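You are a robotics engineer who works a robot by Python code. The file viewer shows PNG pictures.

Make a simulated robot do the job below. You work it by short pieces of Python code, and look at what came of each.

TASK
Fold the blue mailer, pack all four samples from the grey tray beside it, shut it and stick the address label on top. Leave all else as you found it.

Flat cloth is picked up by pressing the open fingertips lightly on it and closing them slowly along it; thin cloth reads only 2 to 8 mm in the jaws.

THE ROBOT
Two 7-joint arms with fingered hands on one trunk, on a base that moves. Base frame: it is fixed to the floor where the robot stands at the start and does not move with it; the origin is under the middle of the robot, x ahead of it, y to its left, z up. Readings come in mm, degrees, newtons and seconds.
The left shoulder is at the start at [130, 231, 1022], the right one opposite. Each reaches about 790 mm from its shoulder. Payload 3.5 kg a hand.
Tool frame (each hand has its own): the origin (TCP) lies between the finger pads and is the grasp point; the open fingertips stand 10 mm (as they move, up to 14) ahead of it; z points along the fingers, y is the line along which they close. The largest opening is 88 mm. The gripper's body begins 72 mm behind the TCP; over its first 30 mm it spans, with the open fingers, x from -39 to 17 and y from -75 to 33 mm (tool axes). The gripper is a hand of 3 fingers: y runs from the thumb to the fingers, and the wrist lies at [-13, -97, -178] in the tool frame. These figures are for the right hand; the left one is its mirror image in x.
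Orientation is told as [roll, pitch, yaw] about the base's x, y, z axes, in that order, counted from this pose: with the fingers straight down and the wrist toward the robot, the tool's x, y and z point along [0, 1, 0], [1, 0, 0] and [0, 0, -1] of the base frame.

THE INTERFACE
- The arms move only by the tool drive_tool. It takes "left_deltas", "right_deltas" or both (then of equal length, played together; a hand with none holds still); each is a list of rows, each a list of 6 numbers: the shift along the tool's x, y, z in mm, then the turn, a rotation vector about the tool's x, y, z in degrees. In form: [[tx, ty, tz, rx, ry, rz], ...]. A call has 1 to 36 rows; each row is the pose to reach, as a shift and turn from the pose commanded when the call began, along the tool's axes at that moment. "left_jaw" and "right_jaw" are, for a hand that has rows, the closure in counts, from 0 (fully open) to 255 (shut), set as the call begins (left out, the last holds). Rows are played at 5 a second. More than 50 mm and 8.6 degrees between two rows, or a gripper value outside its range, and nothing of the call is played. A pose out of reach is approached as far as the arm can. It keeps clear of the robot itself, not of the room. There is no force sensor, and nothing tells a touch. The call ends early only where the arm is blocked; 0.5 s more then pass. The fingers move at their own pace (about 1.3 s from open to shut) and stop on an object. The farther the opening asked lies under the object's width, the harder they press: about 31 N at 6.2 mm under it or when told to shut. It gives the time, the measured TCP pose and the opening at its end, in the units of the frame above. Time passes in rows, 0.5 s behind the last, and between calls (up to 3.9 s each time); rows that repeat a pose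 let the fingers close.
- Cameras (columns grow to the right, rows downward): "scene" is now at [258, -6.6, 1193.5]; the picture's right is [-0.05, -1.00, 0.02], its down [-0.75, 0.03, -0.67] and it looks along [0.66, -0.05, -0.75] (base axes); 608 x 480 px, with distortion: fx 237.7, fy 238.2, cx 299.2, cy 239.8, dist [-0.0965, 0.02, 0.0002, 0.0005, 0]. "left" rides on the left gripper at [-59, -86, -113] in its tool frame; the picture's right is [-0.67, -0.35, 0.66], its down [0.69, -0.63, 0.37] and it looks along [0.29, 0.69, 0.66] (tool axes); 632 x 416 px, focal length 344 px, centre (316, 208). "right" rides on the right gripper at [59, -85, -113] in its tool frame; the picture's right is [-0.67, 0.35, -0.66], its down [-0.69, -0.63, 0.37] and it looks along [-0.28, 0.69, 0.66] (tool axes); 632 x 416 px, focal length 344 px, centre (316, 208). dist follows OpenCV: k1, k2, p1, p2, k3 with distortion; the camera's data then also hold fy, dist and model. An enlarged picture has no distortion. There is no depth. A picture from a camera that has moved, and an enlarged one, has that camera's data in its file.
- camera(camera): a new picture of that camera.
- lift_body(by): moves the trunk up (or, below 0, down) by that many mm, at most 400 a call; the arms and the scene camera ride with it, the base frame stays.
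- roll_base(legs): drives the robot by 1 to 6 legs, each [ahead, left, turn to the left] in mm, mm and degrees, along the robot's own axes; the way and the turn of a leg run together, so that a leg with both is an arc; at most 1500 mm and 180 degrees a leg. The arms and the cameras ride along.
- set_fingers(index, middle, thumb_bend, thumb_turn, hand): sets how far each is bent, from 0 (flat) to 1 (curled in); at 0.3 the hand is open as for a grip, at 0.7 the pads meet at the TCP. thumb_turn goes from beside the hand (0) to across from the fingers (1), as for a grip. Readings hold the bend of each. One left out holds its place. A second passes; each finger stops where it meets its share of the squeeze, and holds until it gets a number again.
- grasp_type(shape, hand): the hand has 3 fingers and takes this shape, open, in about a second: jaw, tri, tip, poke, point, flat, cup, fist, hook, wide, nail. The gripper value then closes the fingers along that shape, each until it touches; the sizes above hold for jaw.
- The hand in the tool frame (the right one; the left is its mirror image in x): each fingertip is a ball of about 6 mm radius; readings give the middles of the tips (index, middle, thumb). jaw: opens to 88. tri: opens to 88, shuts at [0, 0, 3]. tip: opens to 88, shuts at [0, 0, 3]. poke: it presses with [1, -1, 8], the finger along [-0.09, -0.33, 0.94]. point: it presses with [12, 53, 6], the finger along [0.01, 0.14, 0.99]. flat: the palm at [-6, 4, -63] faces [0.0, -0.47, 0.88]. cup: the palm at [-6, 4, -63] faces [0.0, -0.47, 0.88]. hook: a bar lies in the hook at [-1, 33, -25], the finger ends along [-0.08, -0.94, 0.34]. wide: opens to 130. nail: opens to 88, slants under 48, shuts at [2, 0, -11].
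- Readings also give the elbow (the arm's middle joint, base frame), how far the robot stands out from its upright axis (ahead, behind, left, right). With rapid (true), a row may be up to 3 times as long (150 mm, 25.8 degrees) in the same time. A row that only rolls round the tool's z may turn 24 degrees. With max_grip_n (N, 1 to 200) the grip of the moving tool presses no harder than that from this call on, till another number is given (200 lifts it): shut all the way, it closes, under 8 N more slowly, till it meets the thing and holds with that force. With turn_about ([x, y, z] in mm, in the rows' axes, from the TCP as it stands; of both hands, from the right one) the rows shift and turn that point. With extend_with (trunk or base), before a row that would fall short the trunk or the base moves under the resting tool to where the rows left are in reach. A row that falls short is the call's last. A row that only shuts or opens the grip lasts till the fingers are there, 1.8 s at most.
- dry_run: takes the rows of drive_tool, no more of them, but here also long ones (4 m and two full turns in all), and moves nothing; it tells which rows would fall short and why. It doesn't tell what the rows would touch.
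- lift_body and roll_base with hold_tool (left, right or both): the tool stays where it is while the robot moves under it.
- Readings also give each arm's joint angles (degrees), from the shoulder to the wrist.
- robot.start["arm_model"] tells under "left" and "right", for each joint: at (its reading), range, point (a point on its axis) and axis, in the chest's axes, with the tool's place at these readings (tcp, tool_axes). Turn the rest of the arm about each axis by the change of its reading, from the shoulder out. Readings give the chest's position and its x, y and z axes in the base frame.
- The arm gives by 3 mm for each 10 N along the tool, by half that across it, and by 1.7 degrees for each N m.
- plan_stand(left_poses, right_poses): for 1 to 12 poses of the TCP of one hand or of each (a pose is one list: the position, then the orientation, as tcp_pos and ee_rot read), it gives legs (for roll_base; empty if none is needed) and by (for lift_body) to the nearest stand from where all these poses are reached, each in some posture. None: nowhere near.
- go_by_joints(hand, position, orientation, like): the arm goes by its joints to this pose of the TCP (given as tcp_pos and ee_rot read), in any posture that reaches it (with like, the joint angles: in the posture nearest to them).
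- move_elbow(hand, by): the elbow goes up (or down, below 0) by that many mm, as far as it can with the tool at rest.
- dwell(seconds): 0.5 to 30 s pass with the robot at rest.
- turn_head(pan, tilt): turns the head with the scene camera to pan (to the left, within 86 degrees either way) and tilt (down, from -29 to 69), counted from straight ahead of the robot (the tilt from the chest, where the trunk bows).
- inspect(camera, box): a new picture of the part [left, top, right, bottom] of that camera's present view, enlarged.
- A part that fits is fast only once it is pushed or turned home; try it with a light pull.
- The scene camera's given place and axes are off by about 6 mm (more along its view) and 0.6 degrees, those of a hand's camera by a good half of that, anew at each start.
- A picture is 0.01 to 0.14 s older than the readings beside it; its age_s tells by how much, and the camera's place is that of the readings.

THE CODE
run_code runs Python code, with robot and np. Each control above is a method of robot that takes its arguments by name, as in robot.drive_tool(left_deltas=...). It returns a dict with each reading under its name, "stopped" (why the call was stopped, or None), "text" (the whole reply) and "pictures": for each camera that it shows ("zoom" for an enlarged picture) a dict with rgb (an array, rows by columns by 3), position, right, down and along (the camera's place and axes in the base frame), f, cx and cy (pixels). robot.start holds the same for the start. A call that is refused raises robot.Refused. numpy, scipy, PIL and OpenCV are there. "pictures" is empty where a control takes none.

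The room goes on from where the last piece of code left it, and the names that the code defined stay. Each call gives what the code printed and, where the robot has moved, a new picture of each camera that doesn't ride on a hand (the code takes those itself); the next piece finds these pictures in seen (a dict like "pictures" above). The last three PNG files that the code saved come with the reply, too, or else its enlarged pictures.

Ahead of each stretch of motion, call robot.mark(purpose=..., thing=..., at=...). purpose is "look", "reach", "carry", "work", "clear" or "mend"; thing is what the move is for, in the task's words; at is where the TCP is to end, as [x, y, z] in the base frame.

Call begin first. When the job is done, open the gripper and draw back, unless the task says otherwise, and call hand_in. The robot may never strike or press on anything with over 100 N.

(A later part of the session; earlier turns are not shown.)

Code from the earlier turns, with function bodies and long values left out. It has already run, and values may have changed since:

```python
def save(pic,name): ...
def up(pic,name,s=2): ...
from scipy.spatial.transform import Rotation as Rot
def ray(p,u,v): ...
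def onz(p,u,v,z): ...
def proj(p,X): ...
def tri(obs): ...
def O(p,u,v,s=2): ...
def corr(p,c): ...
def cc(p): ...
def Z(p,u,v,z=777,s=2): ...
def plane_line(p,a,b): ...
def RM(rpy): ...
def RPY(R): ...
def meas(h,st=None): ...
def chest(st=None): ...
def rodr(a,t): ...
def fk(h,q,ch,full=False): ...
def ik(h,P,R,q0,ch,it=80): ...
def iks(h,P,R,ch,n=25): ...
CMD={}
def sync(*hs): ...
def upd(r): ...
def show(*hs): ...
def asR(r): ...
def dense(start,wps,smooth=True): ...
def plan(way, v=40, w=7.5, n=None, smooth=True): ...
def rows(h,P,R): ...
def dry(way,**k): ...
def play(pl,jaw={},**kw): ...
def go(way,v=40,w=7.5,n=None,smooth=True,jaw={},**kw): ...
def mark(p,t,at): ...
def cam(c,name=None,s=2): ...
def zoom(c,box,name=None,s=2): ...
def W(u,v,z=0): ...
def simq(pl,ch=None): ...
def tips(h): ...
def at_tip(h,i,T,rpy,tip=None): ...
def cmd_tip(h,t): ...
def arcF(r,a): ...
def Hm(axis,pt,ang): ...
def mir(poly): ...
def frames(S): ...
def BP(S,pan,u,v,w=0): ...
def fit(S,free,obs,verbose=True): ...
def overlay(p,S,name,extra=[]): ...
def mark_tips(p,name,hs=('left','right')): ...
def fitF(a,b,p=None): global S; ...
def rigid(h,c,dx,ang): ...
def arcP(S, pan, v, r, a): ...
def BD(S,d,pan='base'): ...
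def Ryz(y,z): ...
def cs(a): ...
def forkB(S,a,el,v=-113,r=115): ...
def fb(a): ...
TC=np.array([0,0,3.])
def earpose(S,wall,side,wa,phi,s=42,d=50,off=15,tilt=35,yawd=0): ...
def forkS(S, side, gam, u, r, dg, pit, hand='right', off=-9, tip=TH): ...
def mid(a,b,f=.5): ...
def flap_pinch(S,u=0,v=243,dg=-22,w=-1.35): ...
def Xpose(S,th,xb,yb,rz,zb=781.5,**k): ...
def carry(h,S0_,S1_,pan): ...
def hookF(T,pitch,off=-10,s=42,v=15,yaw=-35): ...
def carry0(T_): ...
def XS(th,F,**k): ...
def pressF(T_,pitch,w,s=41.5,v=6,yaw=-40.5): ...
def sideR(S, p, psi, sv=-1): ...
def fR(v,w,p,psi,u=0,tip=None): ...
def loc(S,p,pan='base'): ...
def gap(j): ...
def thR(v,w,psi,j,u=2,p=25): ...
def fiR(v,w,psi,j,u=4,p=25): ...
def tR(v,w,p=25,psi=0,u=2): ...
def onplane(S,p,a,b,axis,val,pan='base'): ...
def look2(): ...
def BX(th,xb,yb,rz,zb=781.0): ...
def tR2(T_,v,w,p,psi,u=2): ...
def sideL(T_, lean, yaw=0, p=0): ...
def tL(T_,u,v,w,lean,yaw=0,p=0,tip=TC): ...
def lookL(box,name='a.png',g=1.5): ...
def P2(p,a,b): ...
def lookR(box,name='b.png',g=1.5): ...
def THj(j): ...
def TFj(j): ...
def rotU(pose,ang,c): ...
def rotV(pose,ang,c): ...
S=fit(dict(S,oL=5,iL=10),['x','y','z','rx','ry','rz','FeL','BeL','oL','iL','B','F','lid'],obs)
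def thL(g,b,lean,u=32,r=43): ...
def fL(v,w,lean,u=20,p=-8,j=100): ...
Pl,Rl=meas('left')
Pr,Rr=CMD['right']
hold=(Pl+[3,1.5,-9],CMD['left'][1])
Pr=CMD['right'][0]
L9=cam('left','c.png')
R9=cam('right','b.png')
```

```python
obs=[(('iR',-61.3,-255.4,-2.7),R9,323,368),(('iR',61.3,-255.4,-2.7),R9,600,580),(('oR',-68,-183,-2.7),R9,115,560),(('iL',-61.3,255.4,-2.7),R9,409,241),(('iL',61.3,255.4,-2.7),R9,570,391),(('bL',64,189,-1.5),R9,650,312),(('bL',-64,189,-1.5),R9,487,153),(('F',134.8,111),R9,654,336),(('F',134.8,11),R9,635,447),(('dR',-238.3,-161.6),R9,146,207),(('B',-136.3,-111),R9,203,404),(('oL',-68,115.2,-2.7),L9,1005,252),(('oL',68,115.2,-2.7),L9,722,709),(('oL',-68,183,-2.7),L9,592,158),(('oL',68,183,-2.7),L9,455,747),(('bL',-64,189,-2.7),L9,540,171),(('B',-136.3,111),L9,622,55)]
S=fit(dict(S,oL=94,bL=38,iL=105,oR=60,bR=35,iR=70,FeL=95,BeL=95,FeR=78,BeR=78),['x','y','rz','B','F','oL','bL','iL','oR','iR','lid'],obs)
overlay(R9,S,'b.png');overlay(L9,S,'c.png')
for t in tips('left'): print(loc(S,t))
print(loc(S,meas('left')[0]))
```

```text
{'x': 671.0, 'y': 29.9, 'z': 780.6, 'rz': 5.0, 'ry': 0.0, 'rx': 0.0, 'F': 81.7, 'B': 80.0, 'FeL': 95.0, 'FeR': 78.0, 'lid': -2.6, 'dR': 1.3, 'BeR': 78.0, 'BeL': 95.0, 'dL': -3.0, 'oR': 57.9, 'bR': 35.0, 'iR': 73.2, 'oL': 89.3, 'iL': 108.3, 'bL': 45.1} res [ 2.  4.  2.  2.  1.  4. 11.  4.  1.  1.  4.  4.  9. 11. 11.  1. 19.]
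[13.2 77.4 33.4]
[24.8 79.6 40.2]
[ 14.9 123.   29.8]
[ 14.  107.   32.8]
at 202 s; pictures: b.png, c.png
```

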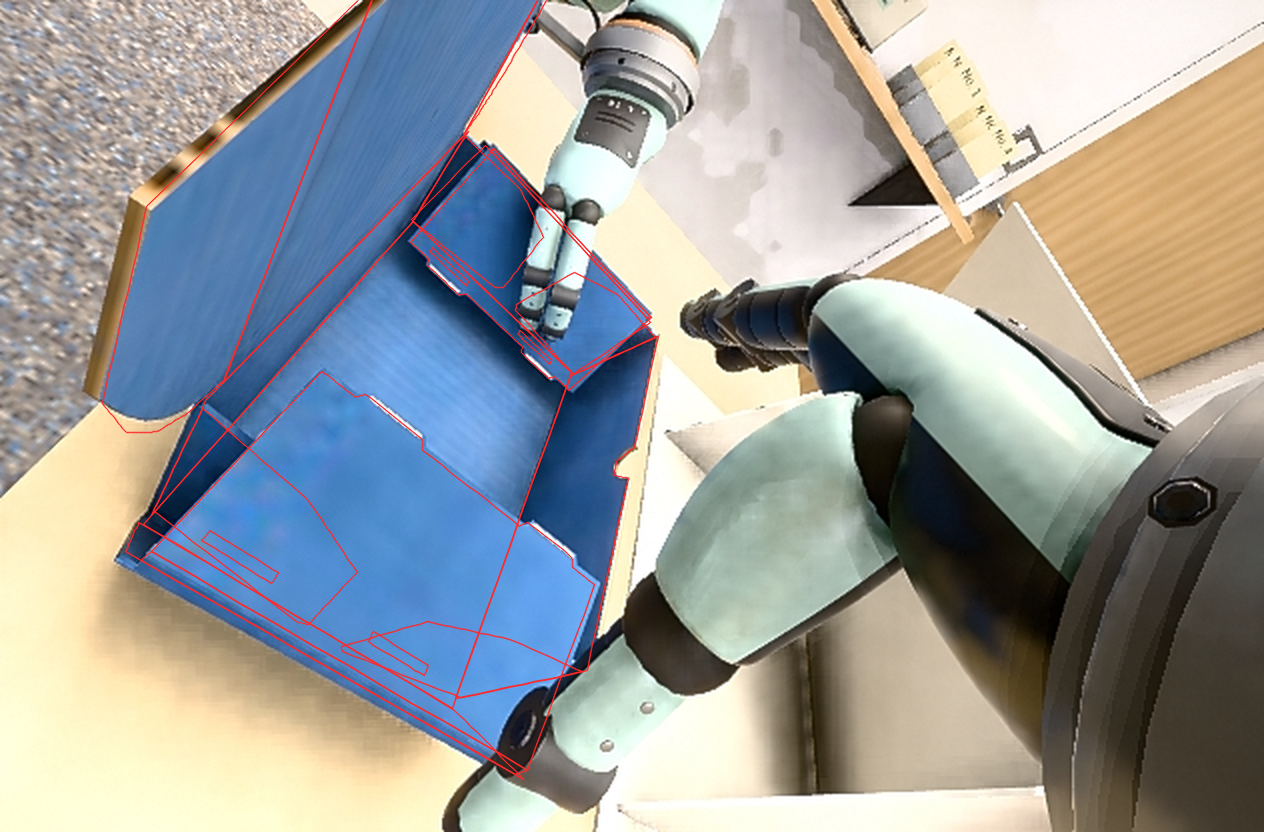

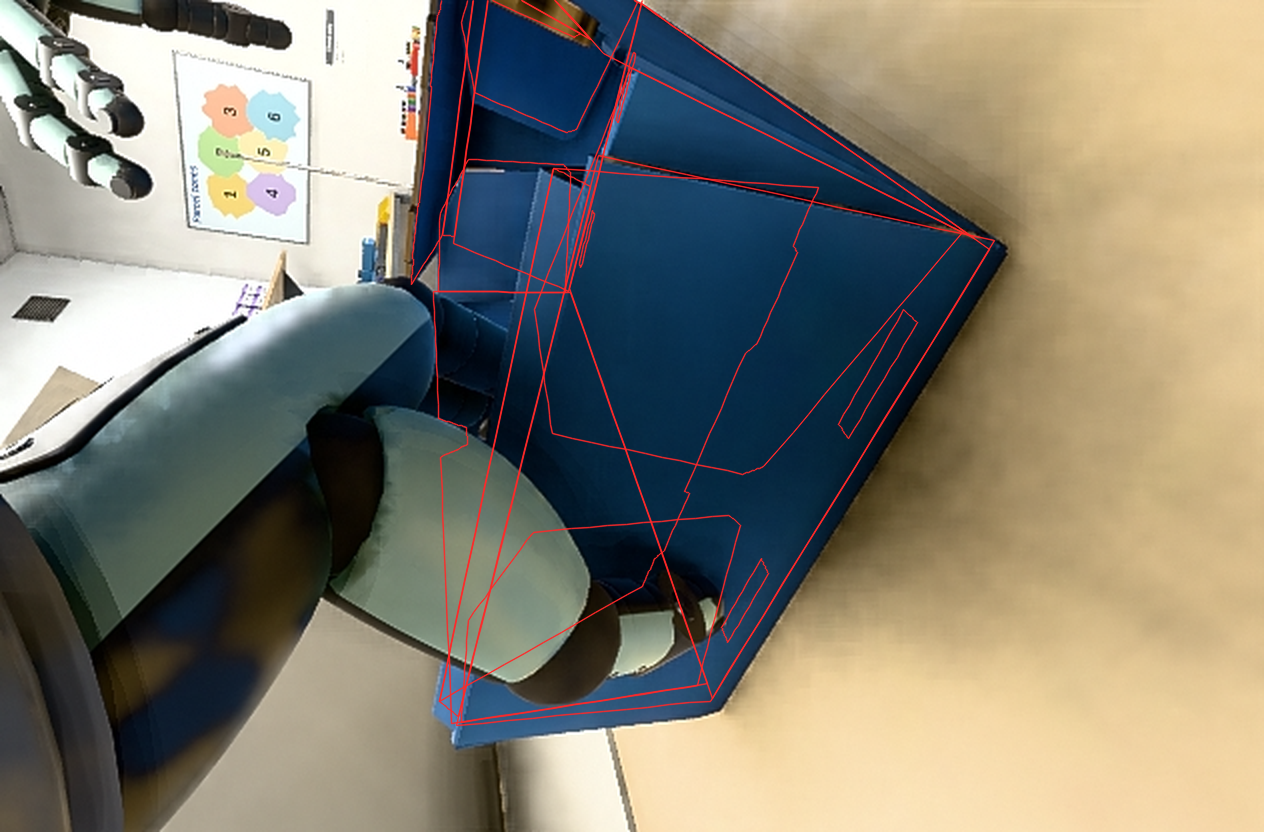

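```python
def tRv(u,v,w,p=0,psi=0): return at_tip('right',0,BP(S,'base',u,v,w),sideR(S,p,psi),TC)
print(loc(S,BP(S,'iR',0,-189)),loc(S,BP(S,'iR',0,-255)),loc(S,BP(S,'BeR',-130.4,-148.6)),loc(S,BP(S,'FeR',130.4,-148.6)))
mark('mend','blue mailer',tRv(0,-114,62)[0])
go({'right':[tRv(2,-122,110,0,4),tRv(0,-117,84,0,2),tRv(0,-115,72)]},v=[9,12,5],jaw={'right':255}); show('right')
rel=tL(S,15,123.5,29,8,p=-28,tip=THj(150))
go({'left':[rel,rel],'right':[tRv(0,-115,68),tRv(0,-114,61)]},v=[5,3],jaw={'left':150}); show()
L9=cam('left');R9=cam('right')
overlay(R9,S,'b.png');overlay(L9,S,'c.png')
```

```text
[  -0.  -150.9   63.4] [  0.  -86.9  79.3] [ -41.3 -118.8   69.3] [  39.3 -118.8   68.5]
right [681.1 -82.2 863. ] [-0.1 -1.2 95. ] err [0.2 1.3 8.1] [1.2 0.  0. ] w 39.7 tips [[5.1, 33.7, 3.1], [-8.8, 19.1, 2.4], [0.0, -26.2, 1.7]] q [134.9, 56.8, -128.1, 85.5, -25.0, 58.4, 79.6]
left [673.5 131.8 815.1] [ 28.4  -7.5 -85. ] err [-3.   5.4  0.1] [ 0.5 -0.4  0.1] w 35.9 tips [[-3.6, 28.3, 3.2], [9.5, 25.0, 3.0], [1.4, -23.0, 3.2]] q [53.0, 38.9, -17.5, 114.1, 85.9, -86.6, -15.7]
right [682.2 -78.9 861.3] [-0.4 -0.4 95.2] err [ 1.4  3.6 17.3] [ 0.4 -0.4  0.2] w 25.5 tips [[4.8, 35.8, 3.1], [-9.3, 1.7, 1.5], [0.4, -17.9, 1.8]] q [135.1, 56.3, -128.3, 85.6, -25.3, 57.8, 80.2]
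at 206 s; pictures: scene, b.png, c.png
```

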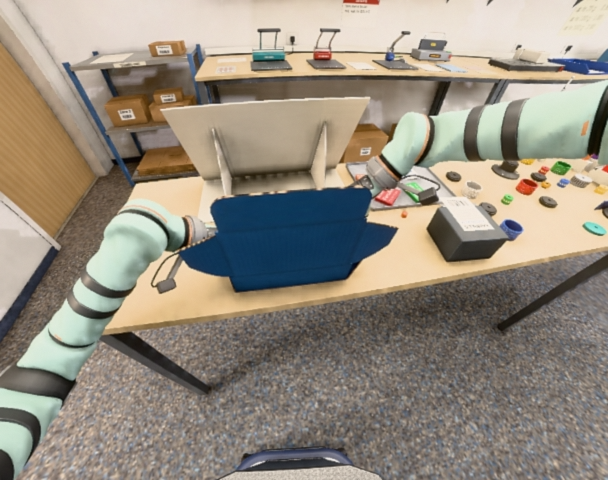

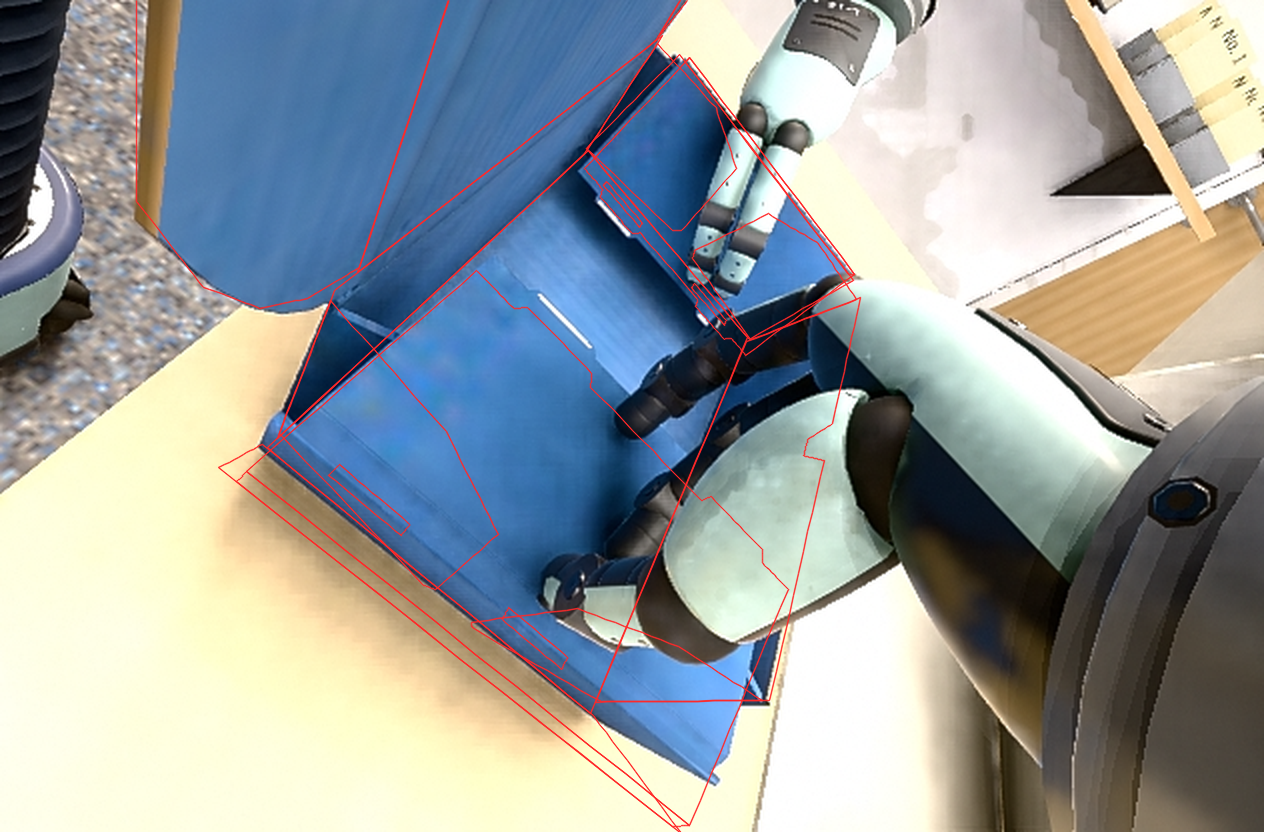

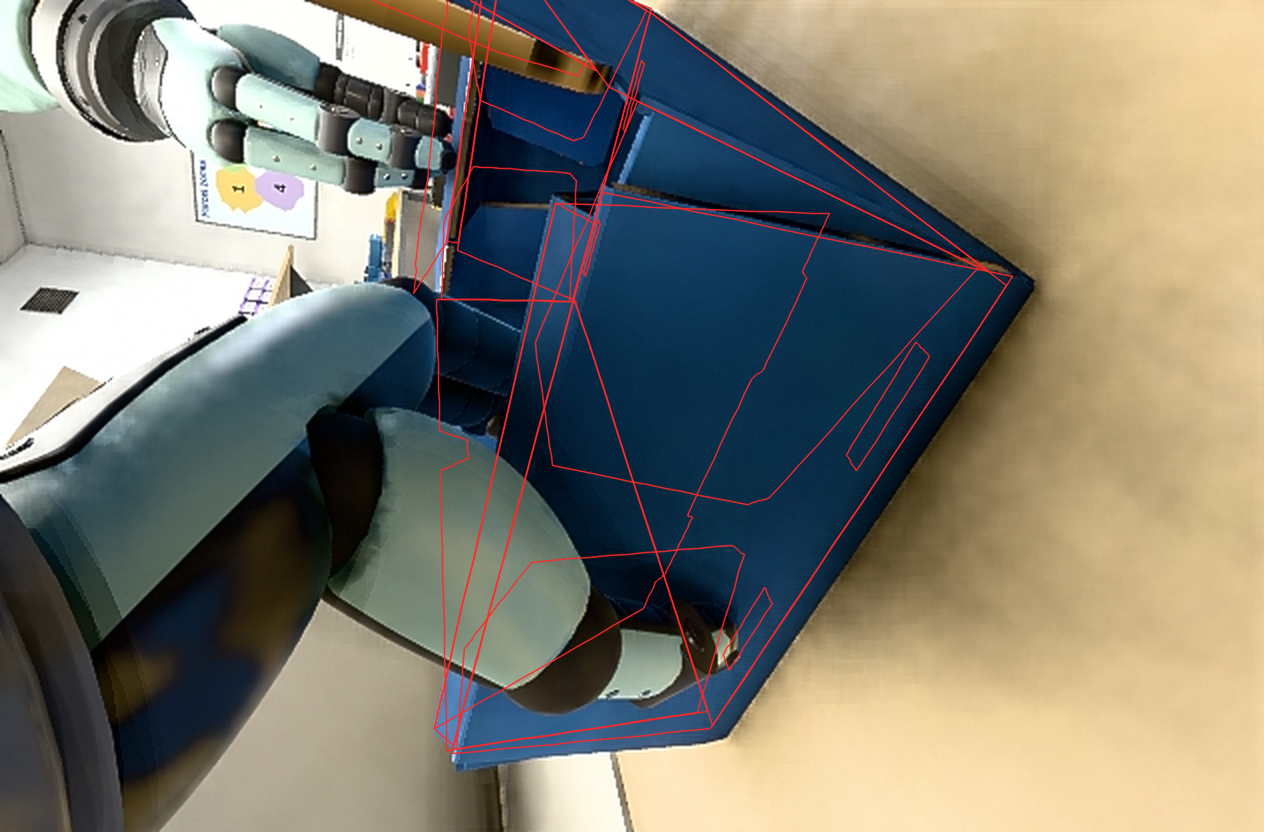

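```python
Sc=cam('scene');L9=cam('left');R9=cam('right')
zs=zoom('scene',[170,130,430,335],'c.png')
overlay(L9,S,'a.png');overlay(R9,S,'b.png')
```

```text
at 207 s; pictures: c.png, a.png, b.png
```

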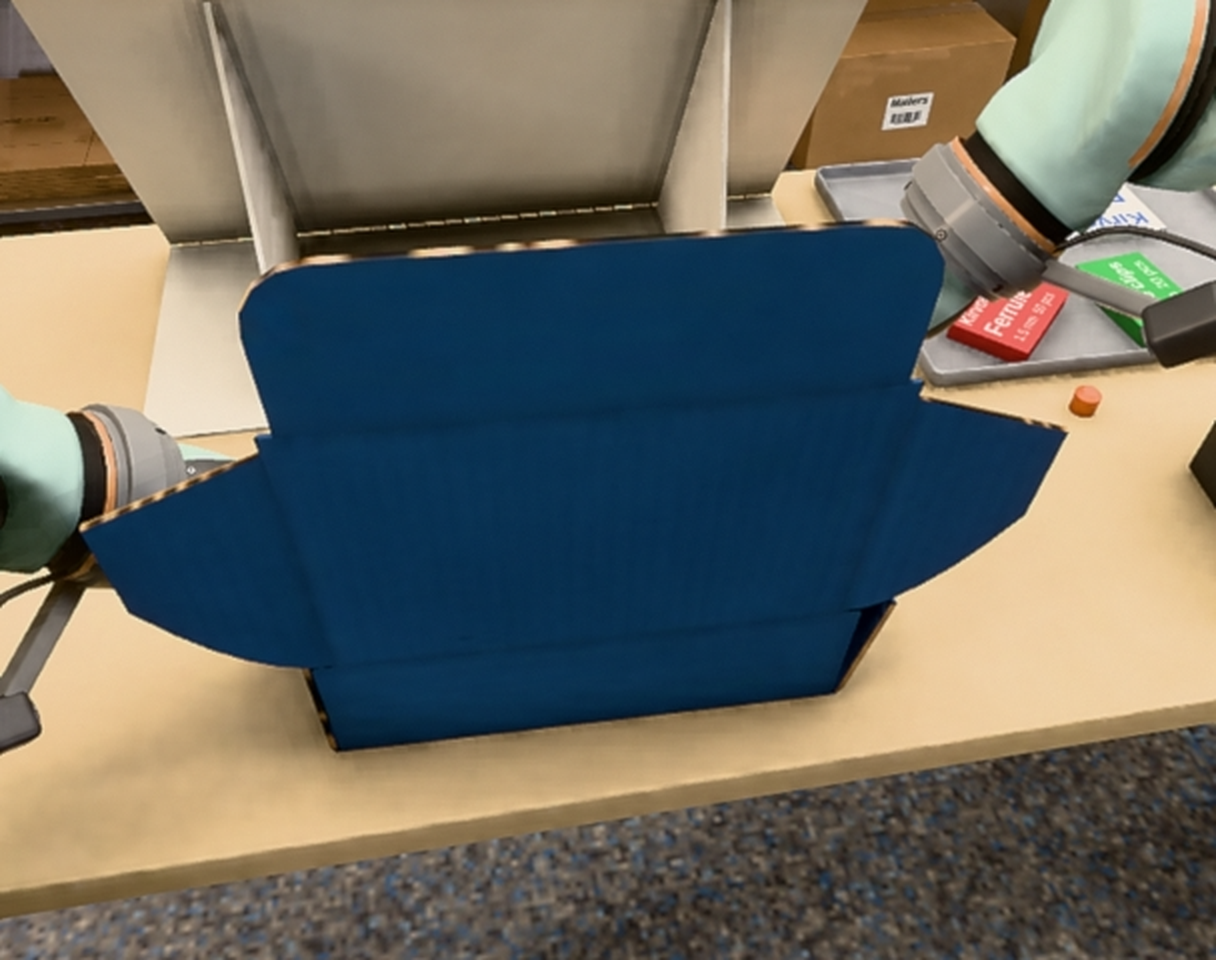

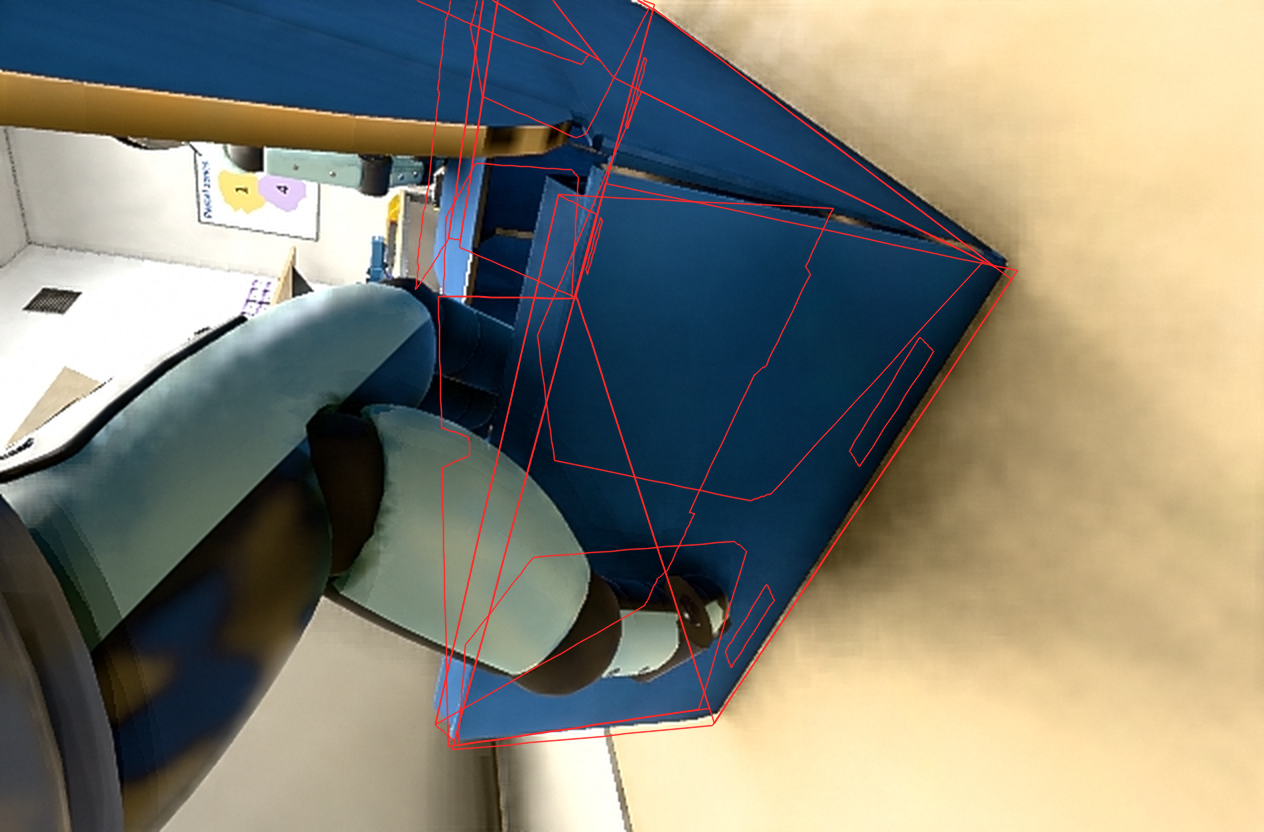

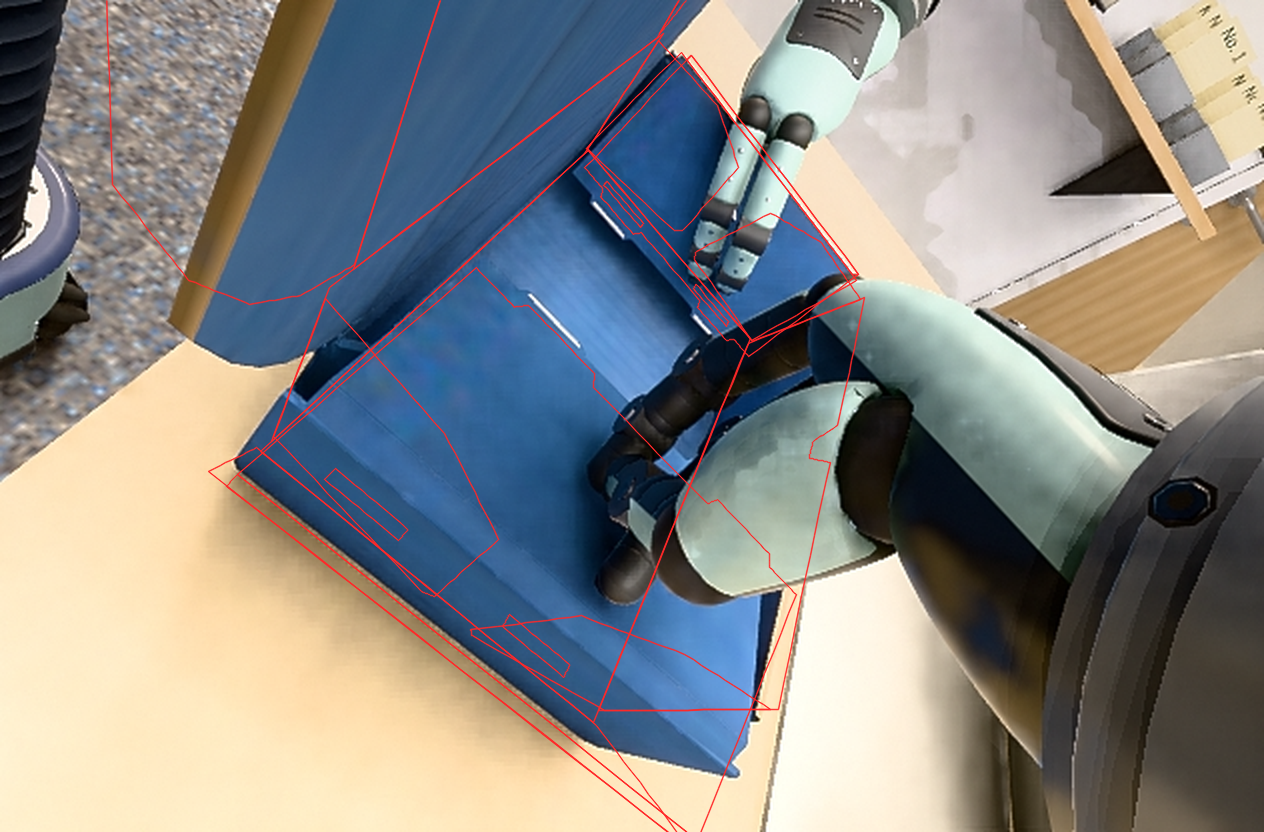

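```python
za=lookL([240,30,400,135],'a.png')
zb=lookR([90,130,290,262],'b.png')
zc=lookR([280,280,480,412],'c.png')
for h in ('left','right'): print(h, meas(h)[0].round(1), loc(S,meas(h)[0]).round(1), loc(S,CMD[h][0]).round(1), [loc(S,t).round(1) for t in tips(h)])
```

```text
left [673.5 131.8 815.1] [ 11.4 102.3  34.8] [14.  96.6 34.8] [array([ 9.7, 73.3, 34. ]), array([21.3, 77.5, 40. ]), array([ 14.1, 125. ,  29.7])]
right [682.2 -78.9 861.3] [   1.7 -110.5   81.5] [   0. -114.   64.] [array([ -3.3, -74.3,  78.6]), array([  11.1, -108.7,   80.1]), array([   1.4, -128.6,   79.6])]
at 207 s; pictures: a.png, b.png, c.png
```

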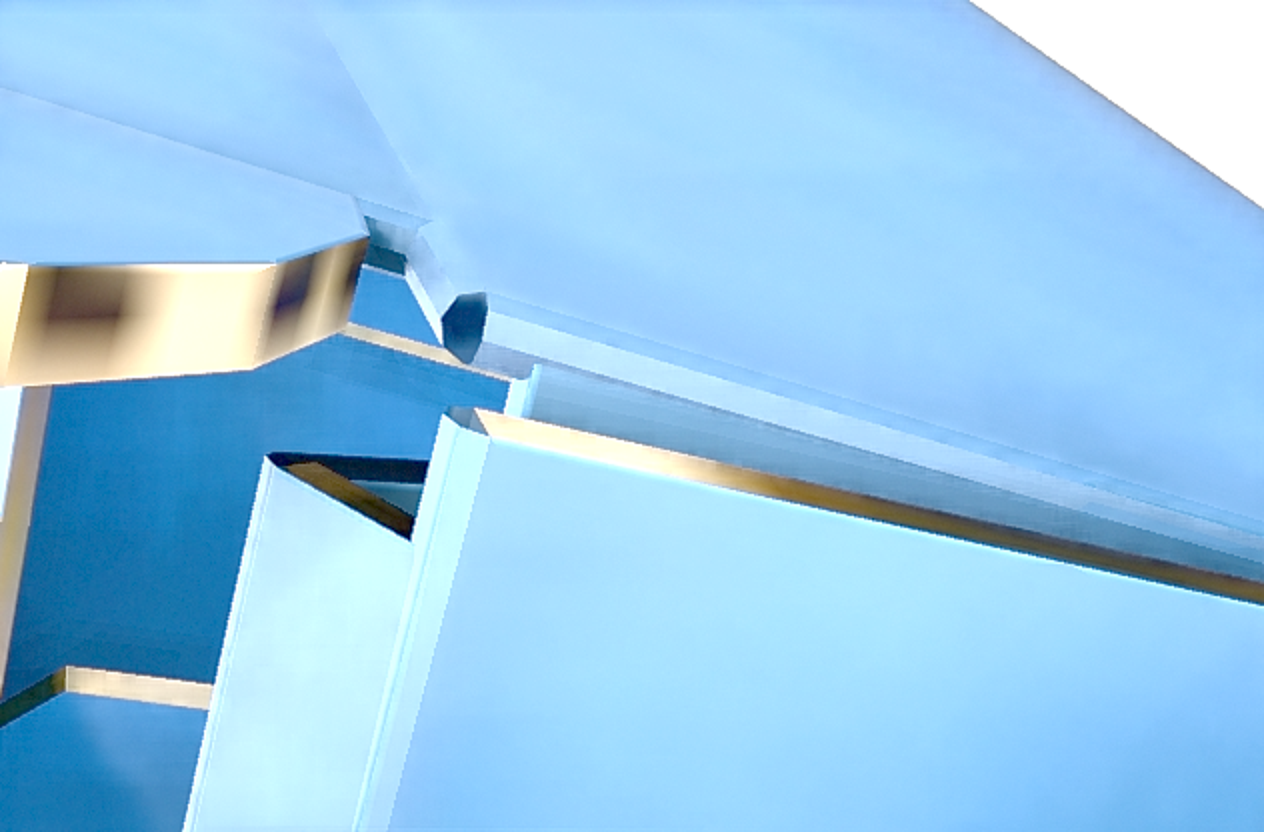

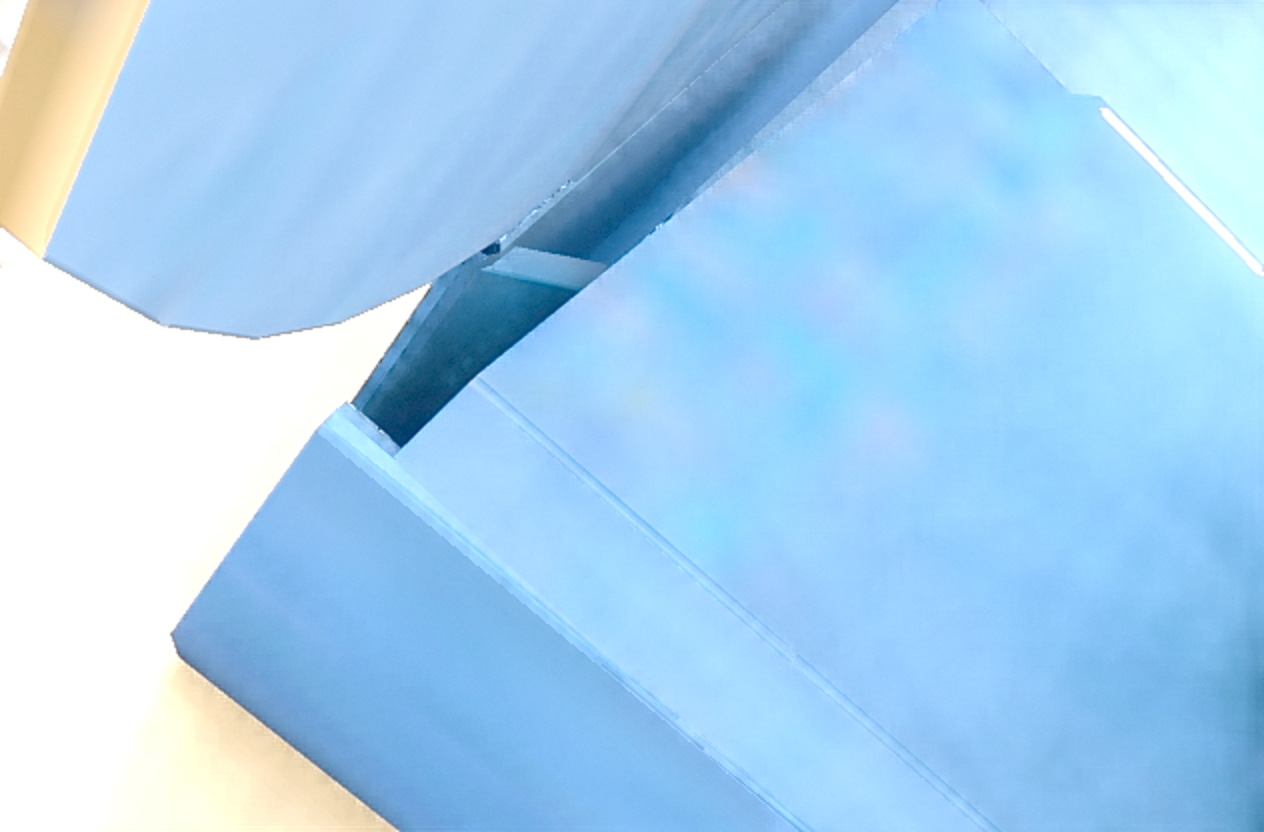

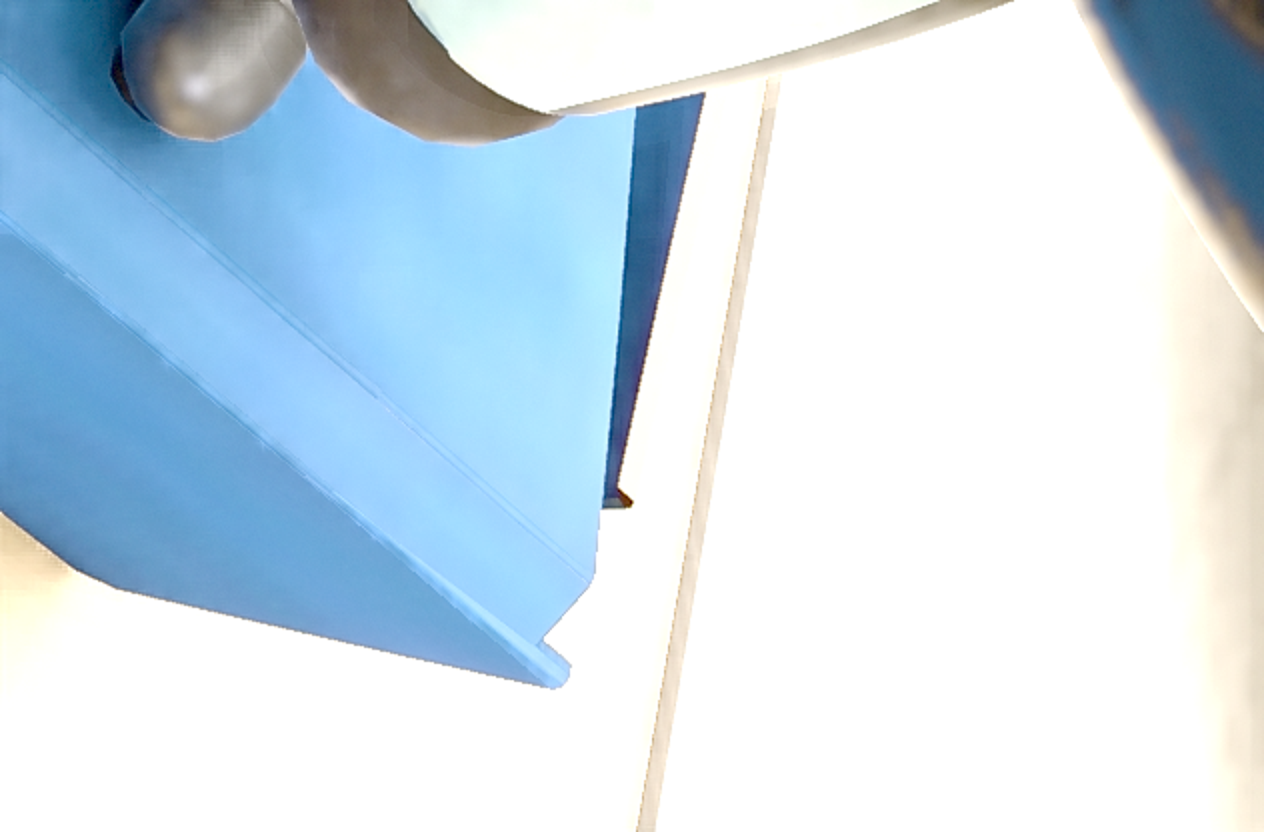

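```python
def z2(box,x,y): return (2*(box[0]+x*(box[2]-box[0])/1264),2*(box[1]+y*(box[3]-box[1])/832))
A_=[240,30,400,135];B_=[90,130,290,262];C_=[280,280,480,412]
obsR=[(('oR',-68,-183,-2.7),R9,*z2(B_,320,430)),(('oR',68,-183,-2.7),R9,*z2(C_,555,688)),(('oR',-68,-115.2,-2.7),R9,*z2(B_,172,635)),(('oR',68,-115.2,-2.7),R9,*z2(C_,110,588)),
 (('F',134.8,-111,-2.7),R9,*z2(C_,632,505)),(('B',-132.5,-111,-1.3),R9,*z2(B_,485,265))]
SR=fit(S,['x','y','z','rz','oR','F','B'],obsR)
obsL=[(('oL',-68,115.2,-2.7),L9,1006,264),(('oL',68,115.2,-2.7),L9,715,714),(('oL',-68,183,-2.7),L9,*z2(A_,490,435)),(('oL',68,183,-2.7),L9,455,745),(('B',-132.5,111,-2.7),L9,*z2(A_,485,293))]
SL=fit(S,['x','y','z','rz','oL','B'],obsL)
SA=fit(S,['x','y','rz','oL','oR','B','F'],obsL+obsR)
# points on the right flap
for nm,px in [('bridge/outer B',z2(B_,400,455)),('bridge/inner B',z2(B_,478,375)),('bridge/outer F',z2(C_,540,643)),('bridge/inner F',z2(C_,593,578)),('tab1',z2(B_,1100,98)),('tab0',z2(B_,1070,93))]:
    for uu in ([-64] if 'B' in nm else [64] if 'F' in nm else [-47,-49]):
        print(nm,onplane(SR,R9,px[0],px[1],0,uu).round(1))
for nm,px in [('L bridge/inner B',z2(A_,270,455))]: print(nm,onplane(SL,L9,px[0],px[1],0,-64).round(1), loc(SL,BP(SL,'oL',-68,183,-2.7)).round(1))
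```

```text
{'x': 670.5, 'y': 23.8, 'z': 780.7, 'rz': 5.3, 'ry': 0.0, 'rx': 0.0, 'F': 88.1, 'B': 88.5, 'FeL': 95.0, 'FeR': 78.0, 'lid': -2.6, 'dR': 1.3, 'BeR': 78.0, 'BeL': 95.0, 'dL': -3.0, 'oR': 80.6, 'bR': 35.0, 'iR': 73.2, 'oL': 89.3, 'iL': 108.3, 'bL': 45.1} res [ 2.  2. 10. 11.  4.  5.]
{'x': 671.9, 'y': 24.4, 'z': 780.6, 'rz': 5.5, 'ry': 0.0, 'rx': 0.0, 'F': 81.7, 'B': 89.4, 'FeL': 95.0, 'FeR': 78.0, 'lid': -2.6, 'dR': 1.3, 'BeR': 78.0, 'BeL': 95.0, 'dL': -3.0, 'oR': 57.9, 'bR': 35.0, 'iR': 73.2, 'oL': 88.0, 'iL': 108.3, 'bL': 45.1} res [8. 5. 1. 2. 4.]
{'x': 671.0, 'y': 24.2, 'z': 780.6, 'rz': 5.0, 'ry': 0.0, 'rx': 0.0, 'F': 88.1, 'B': 89.2, 'FeL': 95.0, 'FeR': 78.0, 'lid': -2.6, 'dR': 1.3, 'BeR': 78.0, 'BeL': 95.0, 'dL': -3.0, 'oR': 80.3, 'bR': 35.0, 'iR': 73.2, 'oL': 87.9, 'iL': 108.3, 'bL': 45.1} res [ 7.  5.  3.  3.  5.  3.  2.  7. 10.  4.  9.]
bridge/outer B [ -64.  -129.5   71.1]
bridge/inner B [ -64.  -127.4   79.6]
bridge/outer F [  64.  -127.7   68.4]
bridge/inner F [  64.  -122.6   72.3]
tab1 [-47.  -58.6  66.4]
tab1 [-49.  -81.3  86.9]
tab0 [-47.  -32.2  40.1]
tab0 [-49.  -59.2  64.9]
L bridge/inner B [-64.  113.7  72.9] [-68.  120.3  67.7]
at 207 s; pictures: none, as the robot has not moved
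```

```python
print(zs['rgb'].shape)
obsS=[(('lid',-266.3,103.2,-2.7),zs,257,437),(('lid',-266.3,-103.2,-2.7),zs,921,381),(('base',-68,115.2,-2.7),zs,335,750),(('base',-68,-115.2,-2.7),zs,838,691),
 (('B',-136.3,111,-2.7),zs,313,668),(('dL',-238.3,161.6,-1.3),zs,82,527),(('dR',-238.3,-161.6,-1.3),zs,1065,429)]
S1=fit(dict(SA,lid=0),['x','y','rz','B','dL','dR'],obsS)
S2=fit(dict(SA,lid=0),['x','y','rz','B','lid','dL','dR'],obsS)
overlay(zs,S1,'c.png')
overlay(L9,dict(SA,lid=0),'a.png');overlay(R9,dict(SA,lid=0),'b.png')
```

```text
(480, 608, 3)
{'x': 674.5, 'y': 26.6, 'z': 780.6, 'rz': 5.5, 'ry': 0.0, 'rx': 0.0, 'F': 88.1, 'B': 87.0, 'FeL': 95.0, 'FeR': 78.0, 'lid': 0.0, 'dR': -2.8, 'BeR': 78.0, 'BeL': 95.0, 'dL': -6.0, 'oR': 80.3, 'bR': 35.0, 'iR': 73.2, 'oL': 87.9, 'iL': 108.3, 'bL': 45.1} res [0. 2. 2. 4. 1. 2. 0.]
{'x': 674.6, 'y': 26.5, 'z': 780.6, 'rz': 5.5, 'ry': 0.0, 'rx': 0.0, 'F': 88.1, 'B': 86.5, 'FeL': 95.0, 'FeR': 78.0, 'lid': 0.7, 'dR': -2.6, 'BeR': 78.0, 'BeL': 95.0, 'dL': -6.1, 'oR': 80.3, 'bR': 35.0, 'iR': 73.2, 'oL': 87.9, 'iL': 108.3, 'bL': 45.1} res [0. 2. 1. 4. 1. 2. 0.]
at 207 s; pictures: c.png, a.png, b.png
```

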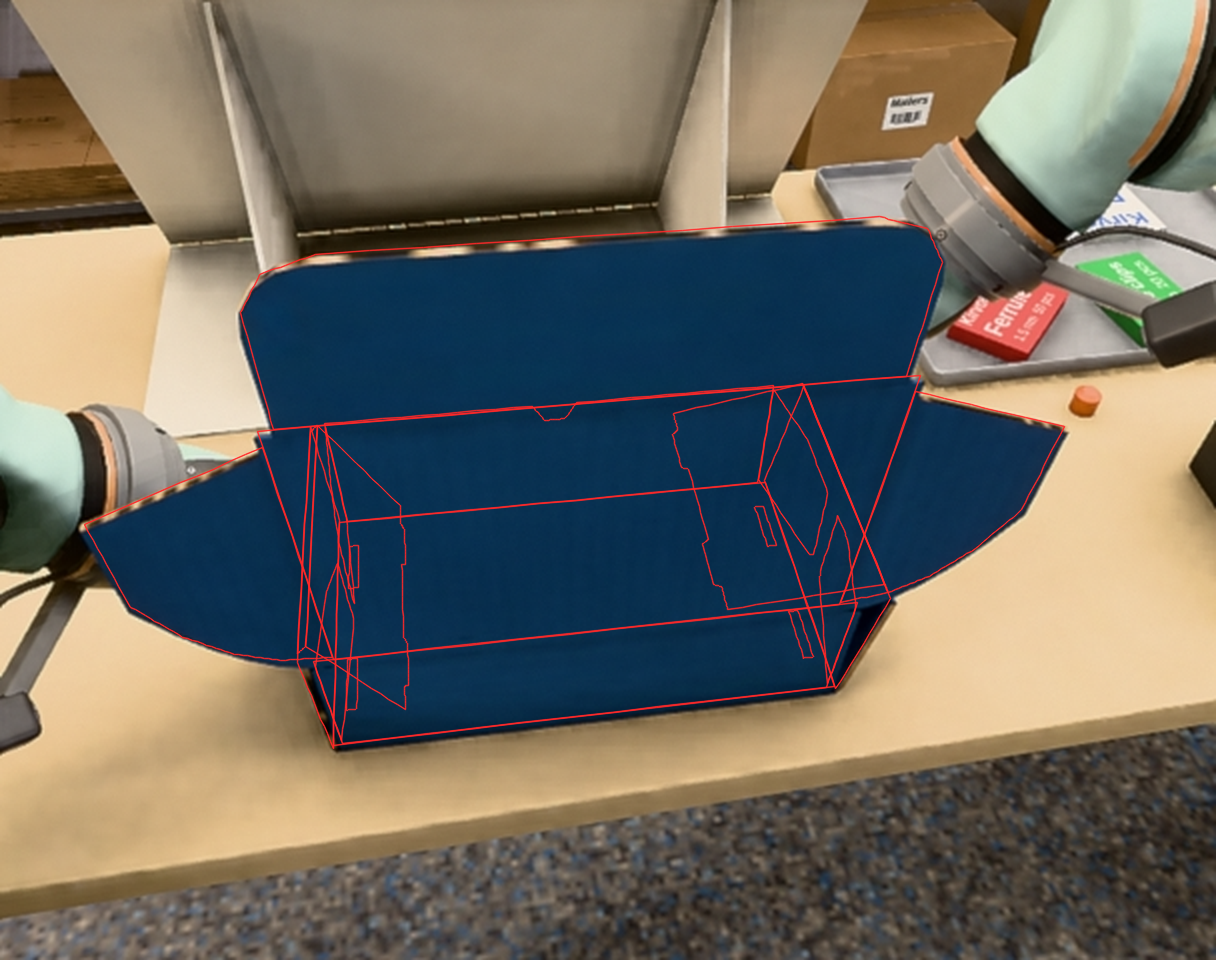

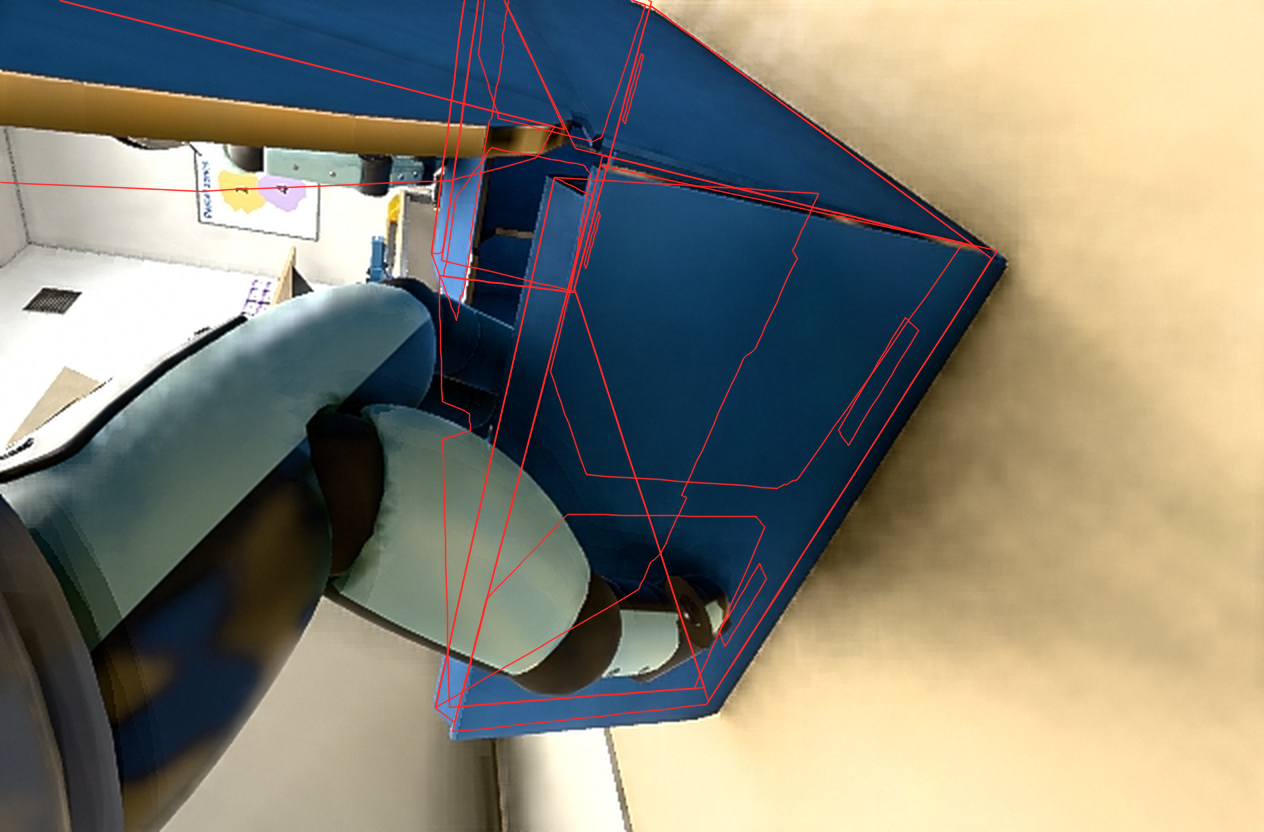

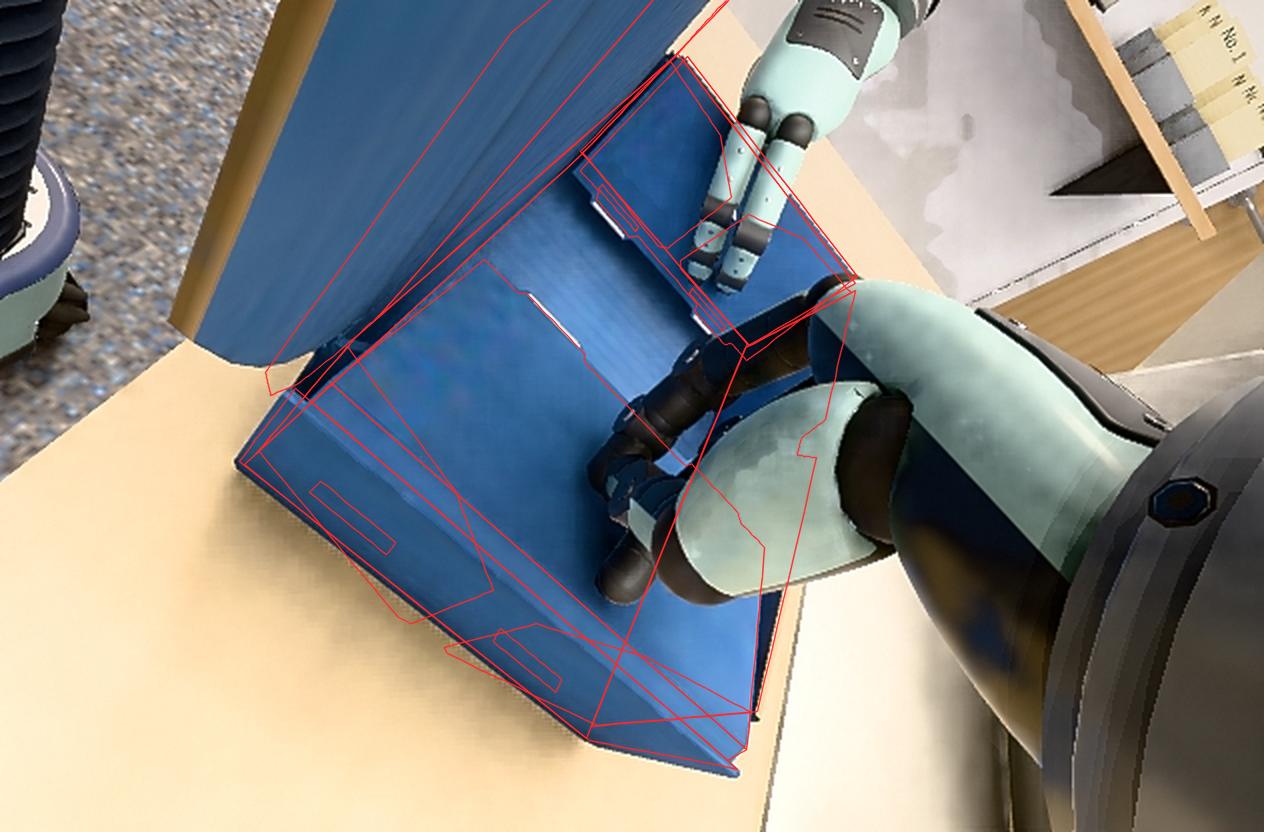

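```python
S=dict(SA,B=87.5,lid=0,dL=-6,dR=-2.7)
P,R=CMD['left'];print(loc(S,P).round(1),RPY(R) if False else '')
for p_ in (-28,): 
    for lean in (7.5,5,0): print(lean,np.degrees(Rot.from_matrix(sideL(S,lean,0,p_)@R.T).magnitude()).round(1))
```

```text
[ 14.6 102.3  34.8] 
7.5 0.5
5 3.0
0 8.0
at 207 s; pictures: none, as the robot has not moved
```

```python
a=tL(S,16,111,27,6,p=-28);b=tL(S,17,112,24,5,p=-28)
mark('work','left side wall of the mailer',b[0])
go({'left':[a,b]},n=7,jaw={'left':255})
show()
print([loc(S,t).round(1) for t in tips('left')])
L10=cam('left','a.png');R10=cam('right','b.png');zc=lookR([270,10,450,180],'c.png',g=1.1)
```

```text
left [674.5 139.2 809.3] [ 28.4  -5.4 -84.9] err [-2.1  2.9  2.3] [-0.4 -0.4  0.1] w 13.9 tips [[-4.0, 11.8, 2.6], [8.1, 12.7, 1.3], [-0.1, -3.6, -0.1]] q [53.1, 40.3, -18.2, 114.3, 86.4, -87.8, -15.5]
right [683.6 -77.4 856.6] [-0.2 -0.5 95.1] err [ 2.8  5.1 12.6] [ 0.5 -0.2  0.1] w 5.6 tips [[5.2, 13.1, -0.3], [-8.3, -10.0, -4.0], [2.0, 9.9, -6.1]] q [134.5, 56.2, -128.2, 85.7, -25.1, 57.2, 80.2]
[array([ 11.4, 103.1,  25.9]), array([ 21.5, 102.8,  32.9]), array([ 13.6, 119. ,  28.7])]
at 209 s; pictures: scene, a.png, b.png, c.png
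```

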